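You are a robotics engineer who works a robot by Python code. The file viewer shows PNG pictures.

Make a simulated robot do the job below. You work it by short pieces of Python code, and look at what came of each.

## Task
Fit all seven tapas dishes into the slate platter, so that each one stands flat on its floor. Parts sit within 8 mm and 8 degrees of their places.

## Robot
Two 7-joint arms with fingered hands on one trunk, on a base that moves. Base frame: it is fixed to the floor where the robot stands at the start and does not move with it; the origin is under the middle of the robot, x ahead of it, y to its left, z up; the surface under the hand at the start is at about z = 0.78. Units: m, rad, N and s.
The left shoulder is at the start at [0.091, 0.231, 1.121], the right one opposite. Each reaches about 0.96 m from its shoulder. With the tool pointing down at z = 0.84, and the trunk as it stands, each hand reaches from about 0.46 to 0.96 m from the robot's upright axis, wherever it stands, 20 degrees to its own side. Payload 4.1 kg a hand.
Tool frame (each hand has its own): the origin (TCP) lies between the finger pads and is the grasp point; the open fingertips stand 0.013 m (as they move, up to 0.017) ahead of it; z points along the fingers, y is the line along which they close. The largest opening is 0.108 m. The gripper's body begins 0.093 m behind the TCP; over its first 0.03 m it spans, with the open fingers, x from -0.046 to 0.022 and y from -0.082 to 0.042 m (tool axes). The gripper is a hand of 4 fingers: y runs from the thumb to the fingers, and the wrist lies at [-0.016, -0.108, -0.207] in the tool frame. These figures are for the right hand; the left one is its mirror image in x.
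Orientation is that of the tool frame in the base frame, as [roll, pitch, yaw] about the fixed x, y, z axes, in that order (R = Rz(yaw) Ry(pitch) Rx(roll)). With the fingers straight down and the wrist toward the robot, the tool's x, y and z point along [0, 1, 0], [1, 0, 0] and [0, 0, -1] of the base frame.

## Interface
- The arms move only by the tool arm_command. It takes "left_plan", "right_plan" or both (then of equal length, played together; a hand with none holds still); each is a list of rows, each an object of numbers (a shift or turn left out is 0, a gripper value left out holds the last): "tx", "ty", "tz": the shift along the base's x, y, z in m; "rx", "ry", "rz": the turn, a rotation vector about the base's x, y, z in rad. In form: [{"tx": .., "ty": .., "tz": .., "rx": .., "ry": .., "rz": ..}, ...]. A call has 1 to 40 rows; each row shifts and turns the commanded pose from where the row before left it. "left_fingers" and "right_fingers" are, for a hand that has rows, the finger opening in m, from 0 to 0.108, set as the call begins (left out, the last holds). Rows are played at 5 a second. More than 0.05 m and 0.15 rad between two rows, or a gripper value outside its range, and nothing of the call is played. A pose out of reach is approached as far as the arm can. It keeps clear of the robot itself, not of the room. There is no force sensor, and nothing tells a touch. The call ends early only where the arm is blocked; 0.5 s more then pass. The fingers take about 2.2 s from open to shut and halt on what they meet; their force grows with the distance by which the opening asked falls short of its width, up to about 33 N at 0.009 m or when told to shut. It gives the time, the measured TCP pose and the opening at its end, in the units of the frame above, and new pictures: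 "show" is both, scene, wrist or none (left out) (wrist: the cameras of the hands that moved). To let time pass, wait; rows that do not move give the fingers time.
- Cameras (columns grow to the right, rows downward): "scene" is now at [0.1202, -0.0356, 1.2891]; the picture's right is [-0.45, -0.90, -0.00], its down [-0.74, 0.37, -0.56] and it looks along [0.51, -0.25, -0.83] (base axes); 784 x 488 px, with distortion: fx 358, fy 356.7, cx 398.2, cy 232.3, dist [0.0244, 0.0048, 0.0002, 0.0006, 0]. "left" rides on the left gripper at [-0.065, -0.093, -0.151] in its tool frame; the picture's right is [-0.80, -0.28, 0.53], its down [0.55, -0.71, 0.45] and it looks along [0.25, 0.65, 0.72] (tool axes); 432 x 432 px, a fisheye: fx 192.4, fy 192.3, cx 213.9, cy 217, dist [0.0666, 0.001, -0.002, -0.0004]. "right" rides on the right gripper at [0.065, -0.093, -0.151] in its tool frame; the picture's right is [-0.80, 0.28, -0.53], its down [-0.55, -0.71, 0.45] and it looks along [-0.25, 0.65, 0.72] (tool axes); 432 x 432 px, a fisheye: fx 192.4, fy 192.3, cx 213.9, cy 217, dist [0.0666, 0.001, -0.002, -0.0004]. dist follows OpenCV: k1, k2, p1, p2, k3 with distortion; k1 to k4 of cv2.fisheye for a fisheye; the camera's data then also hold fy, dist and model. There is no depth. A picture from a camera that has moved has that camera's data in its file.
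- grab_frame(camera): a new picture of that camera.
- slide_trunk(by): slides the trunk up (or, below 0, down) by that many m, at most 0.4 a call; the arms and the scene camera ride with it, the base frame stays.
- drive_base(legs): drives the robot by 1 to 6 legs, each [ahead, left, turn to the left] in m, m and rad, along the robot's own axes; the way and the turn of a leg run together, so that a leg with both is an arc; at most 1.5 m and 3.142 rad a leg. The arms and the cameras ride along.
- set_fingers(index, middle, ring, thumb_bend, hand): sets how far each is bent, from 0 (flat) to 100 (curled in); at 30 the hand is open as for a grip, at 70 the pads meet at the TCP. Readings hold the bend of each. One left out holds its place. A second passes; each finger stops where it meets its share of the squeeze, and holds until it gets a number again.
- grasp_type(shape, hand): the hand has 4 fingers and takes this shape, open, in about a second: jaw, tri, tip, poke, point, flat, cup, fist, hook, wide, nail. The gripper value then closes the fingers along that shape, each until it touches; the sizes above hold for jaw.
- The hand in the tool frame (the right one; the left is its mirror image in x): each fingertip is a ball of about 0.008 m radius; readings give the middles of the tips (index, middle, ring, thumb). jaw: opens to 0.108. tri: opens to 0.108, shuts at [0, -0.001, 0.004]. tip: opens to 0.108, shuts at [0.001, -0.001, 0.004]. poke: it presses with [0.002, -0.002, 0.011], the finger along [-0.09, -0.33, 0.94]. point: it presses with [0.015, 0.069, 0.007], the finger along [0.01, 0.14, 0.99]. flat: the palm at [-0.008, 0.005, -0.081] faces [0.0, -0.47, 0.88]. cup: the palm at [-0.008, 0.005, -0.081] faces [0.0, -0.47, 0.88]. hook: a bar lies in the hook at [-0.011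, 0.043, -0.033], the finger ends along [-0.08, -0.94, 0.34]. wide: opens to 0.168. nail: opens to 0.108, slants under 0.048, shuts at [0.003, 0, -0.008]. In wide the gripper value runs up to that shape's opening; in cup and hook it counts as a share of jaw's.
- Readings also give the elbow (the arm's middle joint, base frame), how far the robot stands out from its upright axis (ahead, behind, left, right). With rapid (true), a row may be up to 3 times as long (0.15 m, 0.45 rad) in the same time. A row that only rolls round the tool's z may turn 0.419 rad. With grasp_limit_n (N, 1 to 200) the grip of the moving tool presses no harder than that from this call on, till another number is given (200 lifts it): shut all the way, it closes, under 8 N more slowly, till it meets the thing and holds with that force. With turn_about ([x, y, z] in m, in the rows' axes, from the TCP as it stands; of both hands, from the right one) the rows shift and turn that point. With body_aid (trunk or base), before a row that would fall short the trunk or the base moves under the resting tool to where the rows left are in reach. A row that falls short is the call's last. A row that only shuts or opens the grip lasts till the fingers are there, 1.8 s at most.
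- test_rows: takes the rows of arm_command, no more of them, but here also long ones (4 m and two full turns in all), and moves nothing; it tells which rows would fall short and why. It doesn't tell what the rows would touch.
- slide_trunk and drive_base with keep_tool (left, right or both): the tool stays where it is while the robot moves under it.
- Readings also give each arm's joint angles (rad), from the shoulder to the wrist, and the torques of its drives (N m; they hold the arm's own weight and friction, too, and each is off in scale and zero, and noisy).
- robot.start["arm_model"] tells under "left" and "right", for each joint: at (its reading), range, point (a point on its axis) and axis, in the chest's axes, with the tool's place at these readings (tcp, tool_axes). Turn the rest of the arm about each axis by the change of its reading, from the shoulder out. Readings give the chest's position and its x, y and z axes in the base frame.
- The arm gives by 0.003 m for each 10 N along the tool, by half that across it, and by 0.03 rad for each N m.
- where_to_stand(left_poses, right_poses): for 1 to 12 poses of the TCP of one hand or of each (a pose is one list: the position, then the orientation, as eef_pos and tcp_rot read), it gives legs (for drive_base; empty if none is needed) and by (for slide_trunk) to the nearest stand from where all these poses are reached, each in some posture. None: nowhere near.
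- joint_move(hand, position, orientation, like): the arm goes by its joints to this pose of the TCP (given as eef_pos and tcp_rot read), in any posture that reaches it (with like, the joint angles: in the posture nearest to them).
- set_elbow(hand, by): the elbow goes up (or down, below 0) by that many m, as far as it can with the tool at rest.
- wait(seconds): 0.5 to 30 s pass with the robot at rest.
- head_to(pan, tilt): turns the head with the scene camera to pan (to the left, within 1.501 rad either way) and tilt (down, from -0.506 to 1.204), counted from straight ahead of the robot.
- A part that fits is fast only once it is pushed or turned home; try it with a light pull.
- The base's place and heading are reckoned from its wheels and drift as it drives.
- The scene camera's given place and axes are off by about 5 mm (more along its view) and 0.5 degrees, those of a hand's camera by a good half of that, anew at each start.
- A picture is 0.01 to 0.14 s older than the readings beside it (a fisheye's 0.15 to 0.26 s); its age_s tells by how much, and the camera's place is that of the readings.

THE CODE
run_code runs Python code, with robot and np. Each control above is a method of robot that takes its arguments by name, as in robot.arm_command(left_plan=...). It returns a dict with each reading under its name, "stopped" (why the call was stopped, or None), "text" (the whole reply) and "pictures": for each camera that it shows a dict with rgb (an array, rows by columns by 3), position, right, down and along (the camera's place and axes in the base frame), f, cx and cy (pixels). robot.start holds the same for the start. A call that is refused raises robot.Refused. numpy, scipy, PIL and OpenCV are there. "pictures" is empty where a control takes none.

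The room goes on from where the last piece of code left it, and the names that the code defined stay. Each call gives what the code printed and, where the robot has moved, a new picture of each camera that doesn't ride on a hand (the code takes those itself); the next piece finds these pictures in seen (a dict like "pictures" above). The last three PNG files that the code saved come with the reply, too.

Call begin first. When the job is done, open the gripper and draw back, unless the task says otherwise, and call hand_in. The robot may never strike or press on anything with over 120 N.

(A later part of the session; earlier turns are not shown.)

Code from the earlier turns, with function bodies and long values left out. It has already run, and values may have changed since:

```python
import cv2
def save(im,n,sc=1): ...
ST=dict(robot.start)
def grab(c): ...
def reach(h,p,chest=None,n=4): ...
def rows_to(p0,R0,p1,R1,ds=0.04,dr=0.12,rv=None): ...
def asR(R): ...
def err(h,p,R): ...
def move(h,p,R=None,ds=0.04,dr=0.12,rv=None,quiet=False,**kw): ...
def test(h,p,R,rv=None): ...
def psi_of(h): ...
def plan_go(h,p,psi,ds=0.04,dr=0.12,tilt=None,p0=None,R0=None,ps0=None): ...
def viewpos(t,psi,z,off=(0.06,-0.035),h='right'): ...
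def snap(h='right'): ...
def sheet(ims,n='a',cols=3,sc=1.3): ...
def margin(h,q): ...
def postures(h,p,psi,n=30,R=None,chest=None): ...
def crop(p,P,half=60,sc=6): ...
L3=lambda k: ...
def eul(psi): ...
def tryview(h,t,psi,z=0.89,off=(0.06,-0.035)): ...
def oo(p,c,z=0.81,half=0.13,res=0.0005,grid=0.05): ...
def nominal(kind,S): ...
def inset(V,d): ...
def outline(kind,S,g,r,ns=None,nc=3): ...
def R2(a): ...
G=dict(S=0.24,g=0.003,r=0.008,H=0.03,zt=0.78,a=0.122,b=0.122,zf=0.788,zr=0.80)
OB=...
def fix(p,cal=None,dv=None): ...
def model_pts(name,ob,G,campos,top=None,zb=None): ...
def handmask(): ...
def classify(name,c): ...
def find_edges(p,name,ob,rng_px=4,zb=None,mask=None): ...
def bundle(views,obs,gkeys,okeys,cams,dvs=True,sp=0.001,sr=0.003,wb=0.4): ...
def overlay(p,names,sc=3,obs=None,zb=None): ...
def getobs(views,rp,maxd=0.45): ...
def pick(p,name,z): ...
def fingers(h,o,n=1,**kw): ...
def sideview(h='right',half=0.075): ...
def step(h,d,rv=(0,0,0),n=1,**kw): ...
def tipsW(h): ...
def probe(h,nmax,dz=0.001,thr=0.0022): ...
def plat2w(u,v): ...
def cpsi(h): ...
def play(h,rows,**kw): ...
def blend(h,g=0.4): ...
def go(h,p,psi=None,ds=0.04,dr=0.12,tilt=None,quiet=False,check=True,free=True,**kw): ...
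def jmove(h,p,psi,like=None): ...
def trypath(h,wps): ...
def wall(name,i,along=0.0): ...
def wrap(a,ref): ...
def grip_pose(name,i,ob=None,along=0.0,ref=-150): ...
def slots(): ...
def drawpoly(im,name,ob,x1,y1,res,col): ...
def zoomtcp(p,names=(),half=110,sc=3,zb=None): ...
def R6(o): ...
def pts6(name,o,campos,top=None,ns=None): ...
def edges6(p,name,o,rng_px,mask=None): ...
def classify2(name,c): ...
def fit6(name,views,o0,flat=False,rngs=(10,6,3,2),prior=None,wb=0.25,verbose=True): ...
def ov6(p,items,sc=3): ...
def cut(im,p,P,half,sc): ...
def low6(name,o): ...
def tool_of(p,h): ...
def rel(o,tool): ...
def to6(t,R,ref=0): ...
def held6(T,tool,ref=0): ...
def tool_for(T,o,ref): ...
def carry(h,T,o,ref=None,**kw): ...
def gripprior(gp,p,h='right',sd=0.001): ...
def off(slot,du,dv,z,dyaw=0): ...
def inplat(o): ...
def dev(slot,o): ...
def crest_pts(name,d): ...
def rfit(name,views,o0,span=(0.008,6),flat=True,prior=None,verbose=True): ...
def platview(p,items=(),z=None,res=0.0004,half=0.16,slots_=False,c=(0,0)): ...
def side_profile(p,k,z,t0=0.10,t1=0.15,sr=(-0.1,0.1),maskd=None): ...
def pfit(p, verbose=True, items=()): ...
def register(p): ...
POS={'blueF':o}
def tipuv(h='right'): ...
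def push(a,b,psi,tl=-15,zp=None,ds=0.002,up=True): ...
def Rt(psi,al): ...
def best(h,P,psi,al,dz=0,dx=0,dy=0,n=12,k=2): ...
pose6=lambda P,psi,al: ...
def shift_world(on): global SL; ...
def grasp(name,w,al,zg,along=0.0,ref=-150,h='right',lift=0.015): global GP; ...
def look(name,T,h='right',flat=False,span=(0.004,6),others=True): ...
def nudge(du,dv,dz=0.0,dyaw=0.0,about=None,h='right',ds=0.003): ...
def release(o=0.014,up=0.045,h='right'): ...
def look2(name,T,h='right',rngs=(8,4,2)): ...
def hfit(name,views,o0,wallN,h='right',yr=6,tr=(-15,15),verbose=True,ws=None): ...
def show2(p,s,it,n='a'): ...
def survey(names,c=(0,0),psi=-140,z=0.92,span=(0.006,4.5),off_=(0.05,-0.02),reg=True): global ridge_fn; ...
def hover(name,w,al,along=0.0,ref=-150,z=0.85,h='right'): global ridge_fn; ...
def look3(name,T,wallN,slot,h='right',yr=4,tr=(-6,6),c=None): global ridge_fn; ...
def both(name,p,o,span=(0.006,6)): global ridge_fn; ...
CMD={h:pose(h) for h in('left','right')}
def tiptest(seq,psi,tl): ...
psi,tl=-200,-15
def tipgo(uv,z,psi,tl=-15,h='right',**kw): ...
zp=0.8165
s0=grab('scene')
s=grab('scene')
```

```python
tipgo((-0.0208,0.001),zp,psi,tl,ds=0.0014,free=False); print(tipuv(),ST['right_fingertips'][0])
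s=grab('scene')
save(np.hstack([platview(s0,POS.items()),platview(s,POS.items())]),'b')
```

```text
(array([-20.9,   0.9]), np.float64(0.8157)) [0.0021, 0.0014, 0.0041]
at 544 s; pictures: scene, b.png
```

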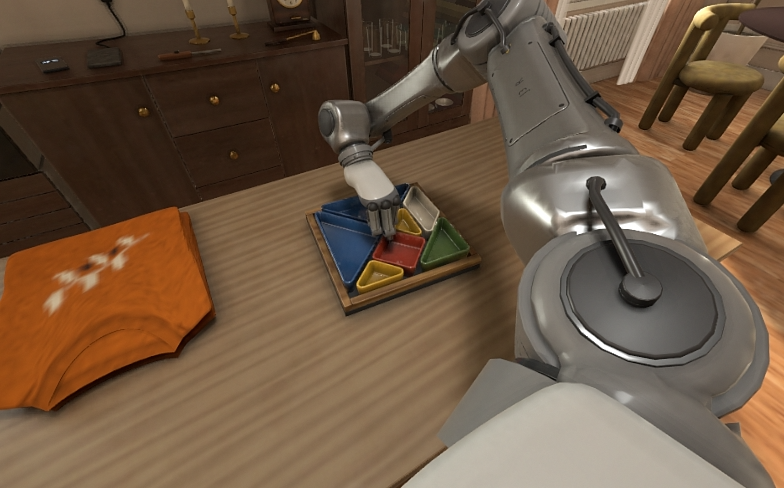

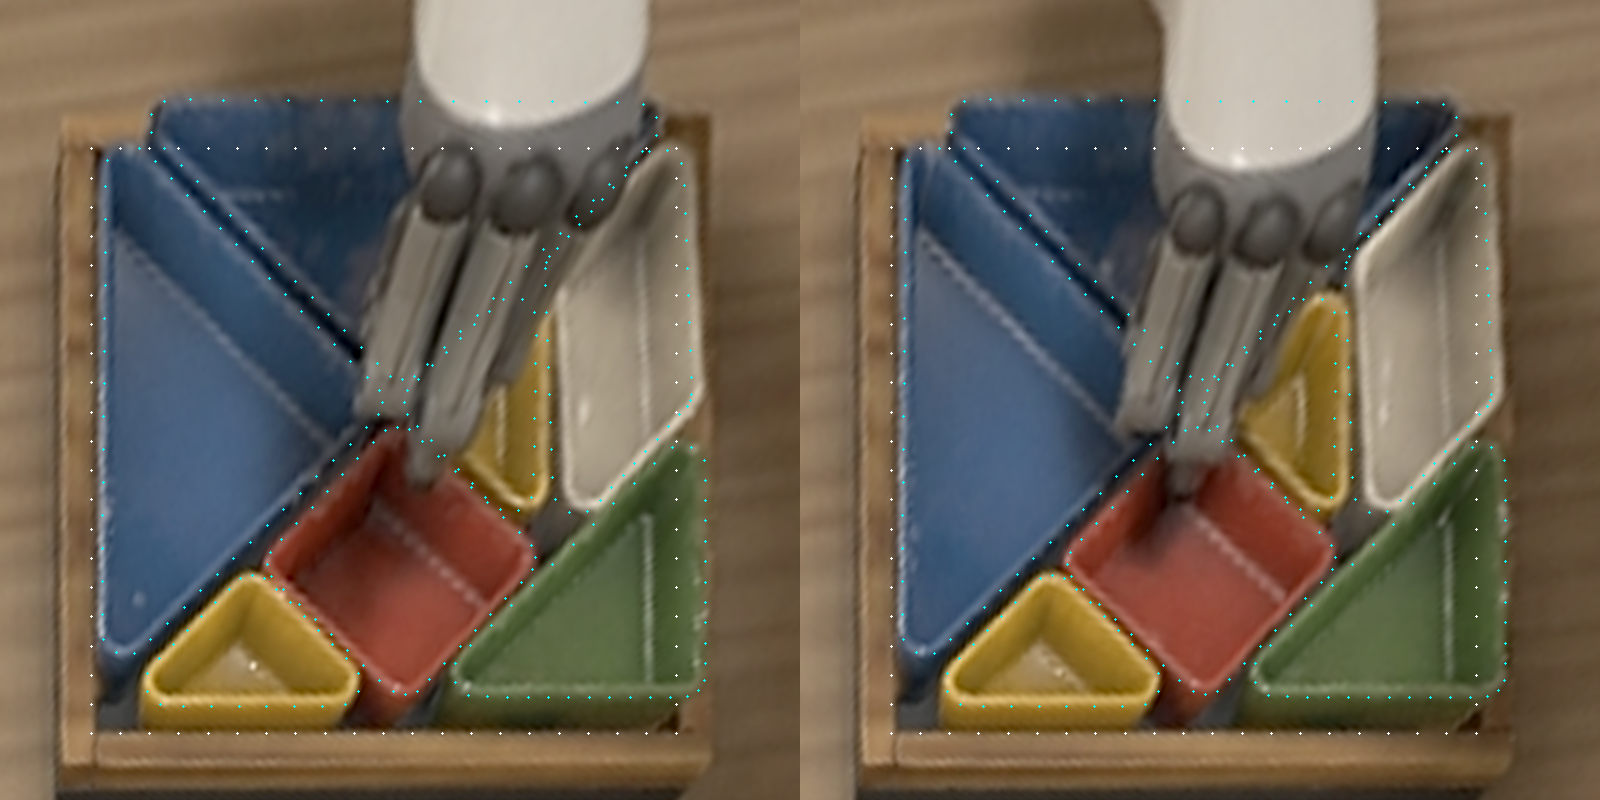

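```python
tipgo((-0.0196,0.001),zp,psi,tl,ds=0.0012,free=False); print(tipuv())
tipgo((-0.034,0.001),zp,psi,tl,ds=0.004,free=False)
tipgo((-0.036,0.001),zp+0.035,psi,tl,ds=0.01)
tipgo((-0.036,0.001),0.92,psi,tl,ds=0.02)
POS['white']=off('P',-0.001,0,G['zf']); POS['yelN']=off('S2',-0.001,0.001,G['zf']); POS['red']=off('Q',-0.001,0,G['zf'])
p=survey(['blueF','blueN','green','yelL','red','yelN','white'],(0,-0.03),-60,z=0.93,span=(0.004,3),off_=(0.06,-0.04))
print(OB['plat'])
```

```text
(array([-17.8,   0.1]), np.float64(0.815))
  platter seen off by (u,v mm, deg) [-2.1 -1.3] -0.06 n [3 1 9 4] score 15
    B blueF dev u,v,yaw [-0.  -1.2 -0. ] [-0.5 -0.9  0. ]
    A blueN dev u,v,yaw [-0.3  0.7 -0.3] [-0.1  0.9 -0.8]
    M green dev u,v,yaw [-0.3 -1.7 -0.1] [ 0.4 -2.2  0.2]
    S1 yelL dev u,v,yaw [-3.4 -0.5 -0.6] [-3.1 -0.7 -0.8]
    Q red dev u,v,yaw [1.2 1.  1.8] [1.2 1.  1.8]
    S2 yelN dev u,v,yaw [-1.8  0.3 -0.7] [-2.3  0.7 -0.5]
    P white dev u,v,yaw [-2.2  0.   2.3] [-1.7 -0.4  2.6]
[  0.47126843  -0.43278877 -22.85415642]
at 554 s; pictures: scene, b.png
```

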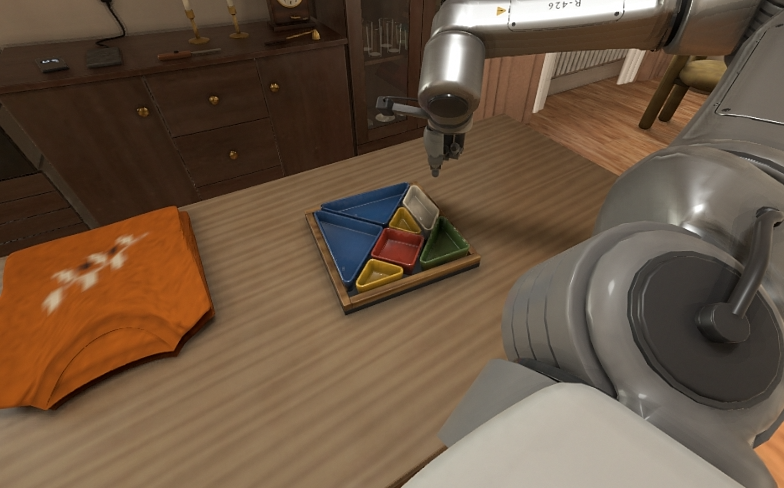

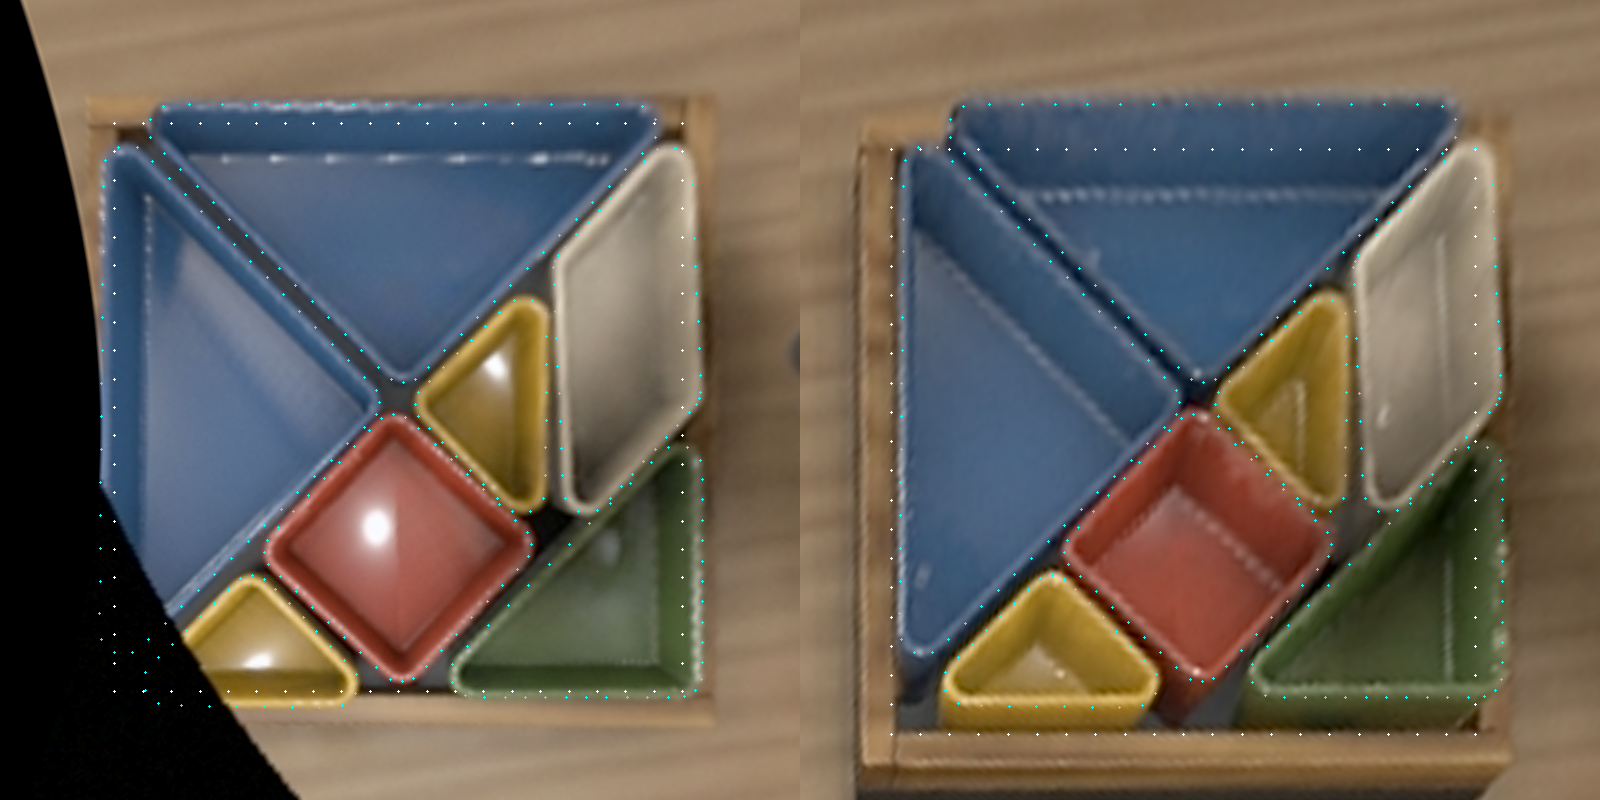

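```python
P=np.array(CMD['right'][0]); go('right',[P[0],P[1],1.02],-60)
r=robot.grasp_type(shape='jaw',hand='right')
fingers('right',0.108)
go('right',[0.38,-0.66,1.08],-60)
r=robot.wait(seconds=3)
print(r['right_eef_pos'],r['right_opening'],r['left_eef_pos'],r['left_opening'])
s=grab('scene'); w=grab('right')
save(np.hstack([platview(w,POS.items()),platview(s,POS.items())]),'b')
save(cv2.resize(s['rgb'][160:330,280:510],None,fx=5,fy=5,interpolation=cv2.INTER_CUBIC),'a')
```

```text
right at [0.4263, -0.5262, 1.0199] psi -59.9 err mm [0.5 0.5 0.1] deg [ 0.1 -0.3 -0.1] q [ 2.05  2.   -1.81  2.08 -1.88  1.61 -1.71]
right at [0.3805, -0.6615, 1.0799] psi -59.8 err mm [-0.5  1.5  0.1] deg [-0.  -0.  -0.2] q [ 2.17  2.22 -1.75  1.8  -1.91  1.64 -2.23]
[0.3803, -0.6614, 1.0798] 0.1049 [0.4401, 0.5753, 1.1215] 0.1078
at 561 s; pictures: scene, b.png, a.png
```

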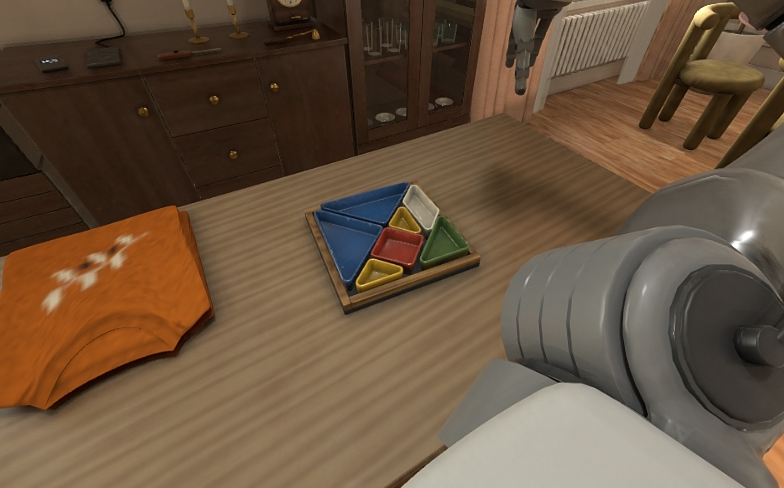

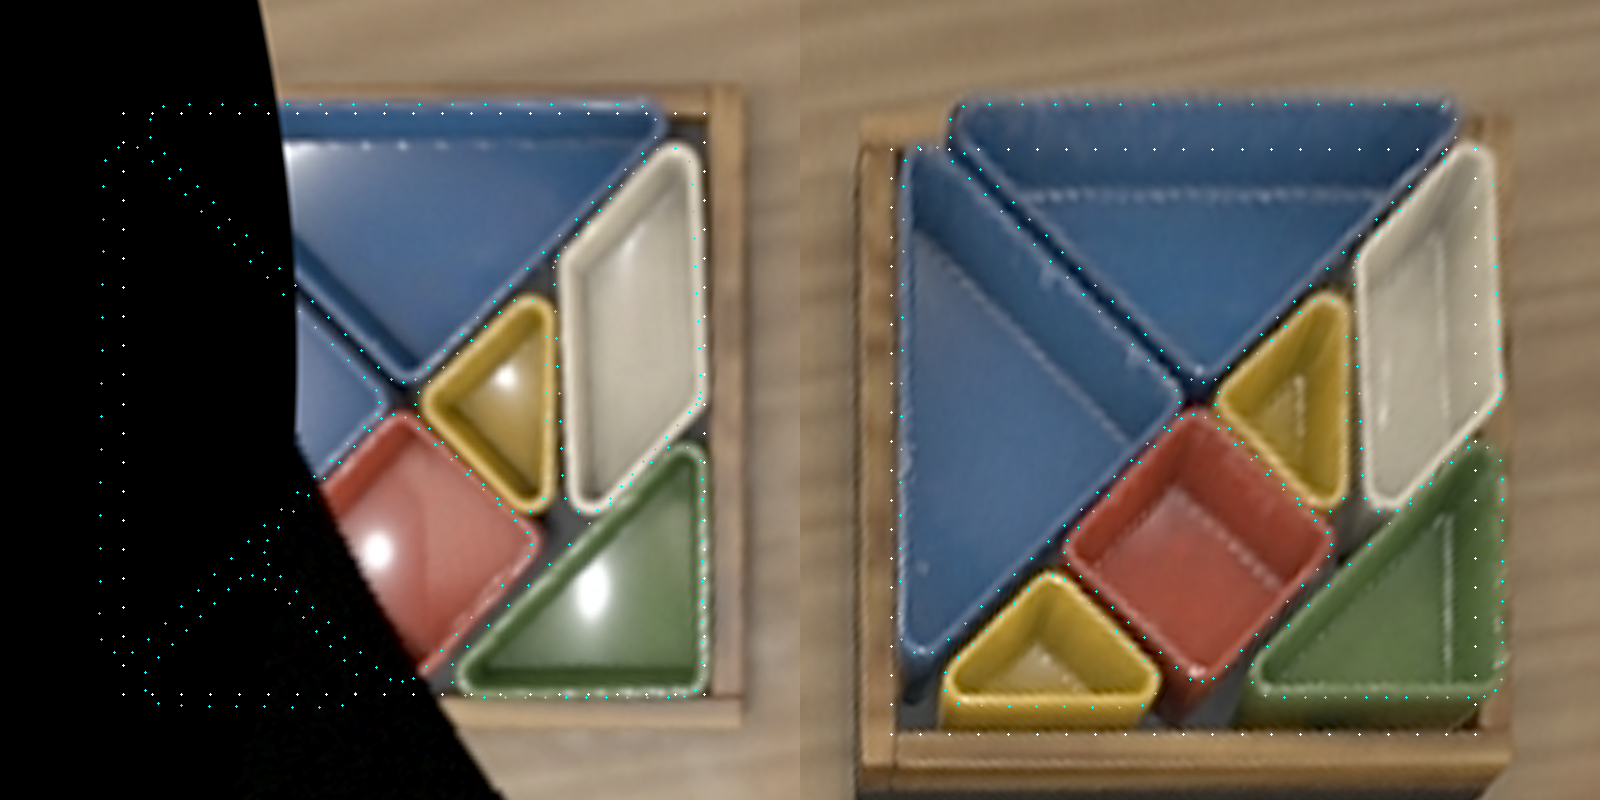

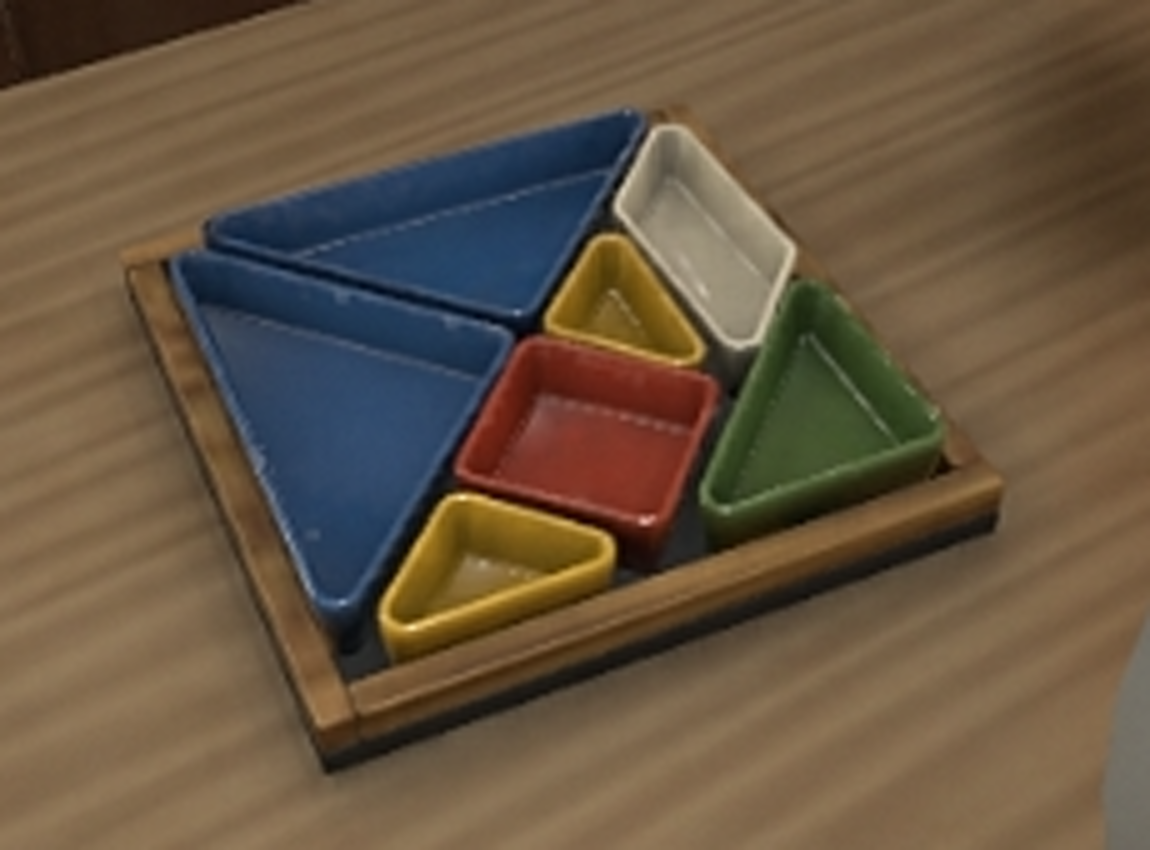

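Request:
hand_in()

```text
Handed in.
```

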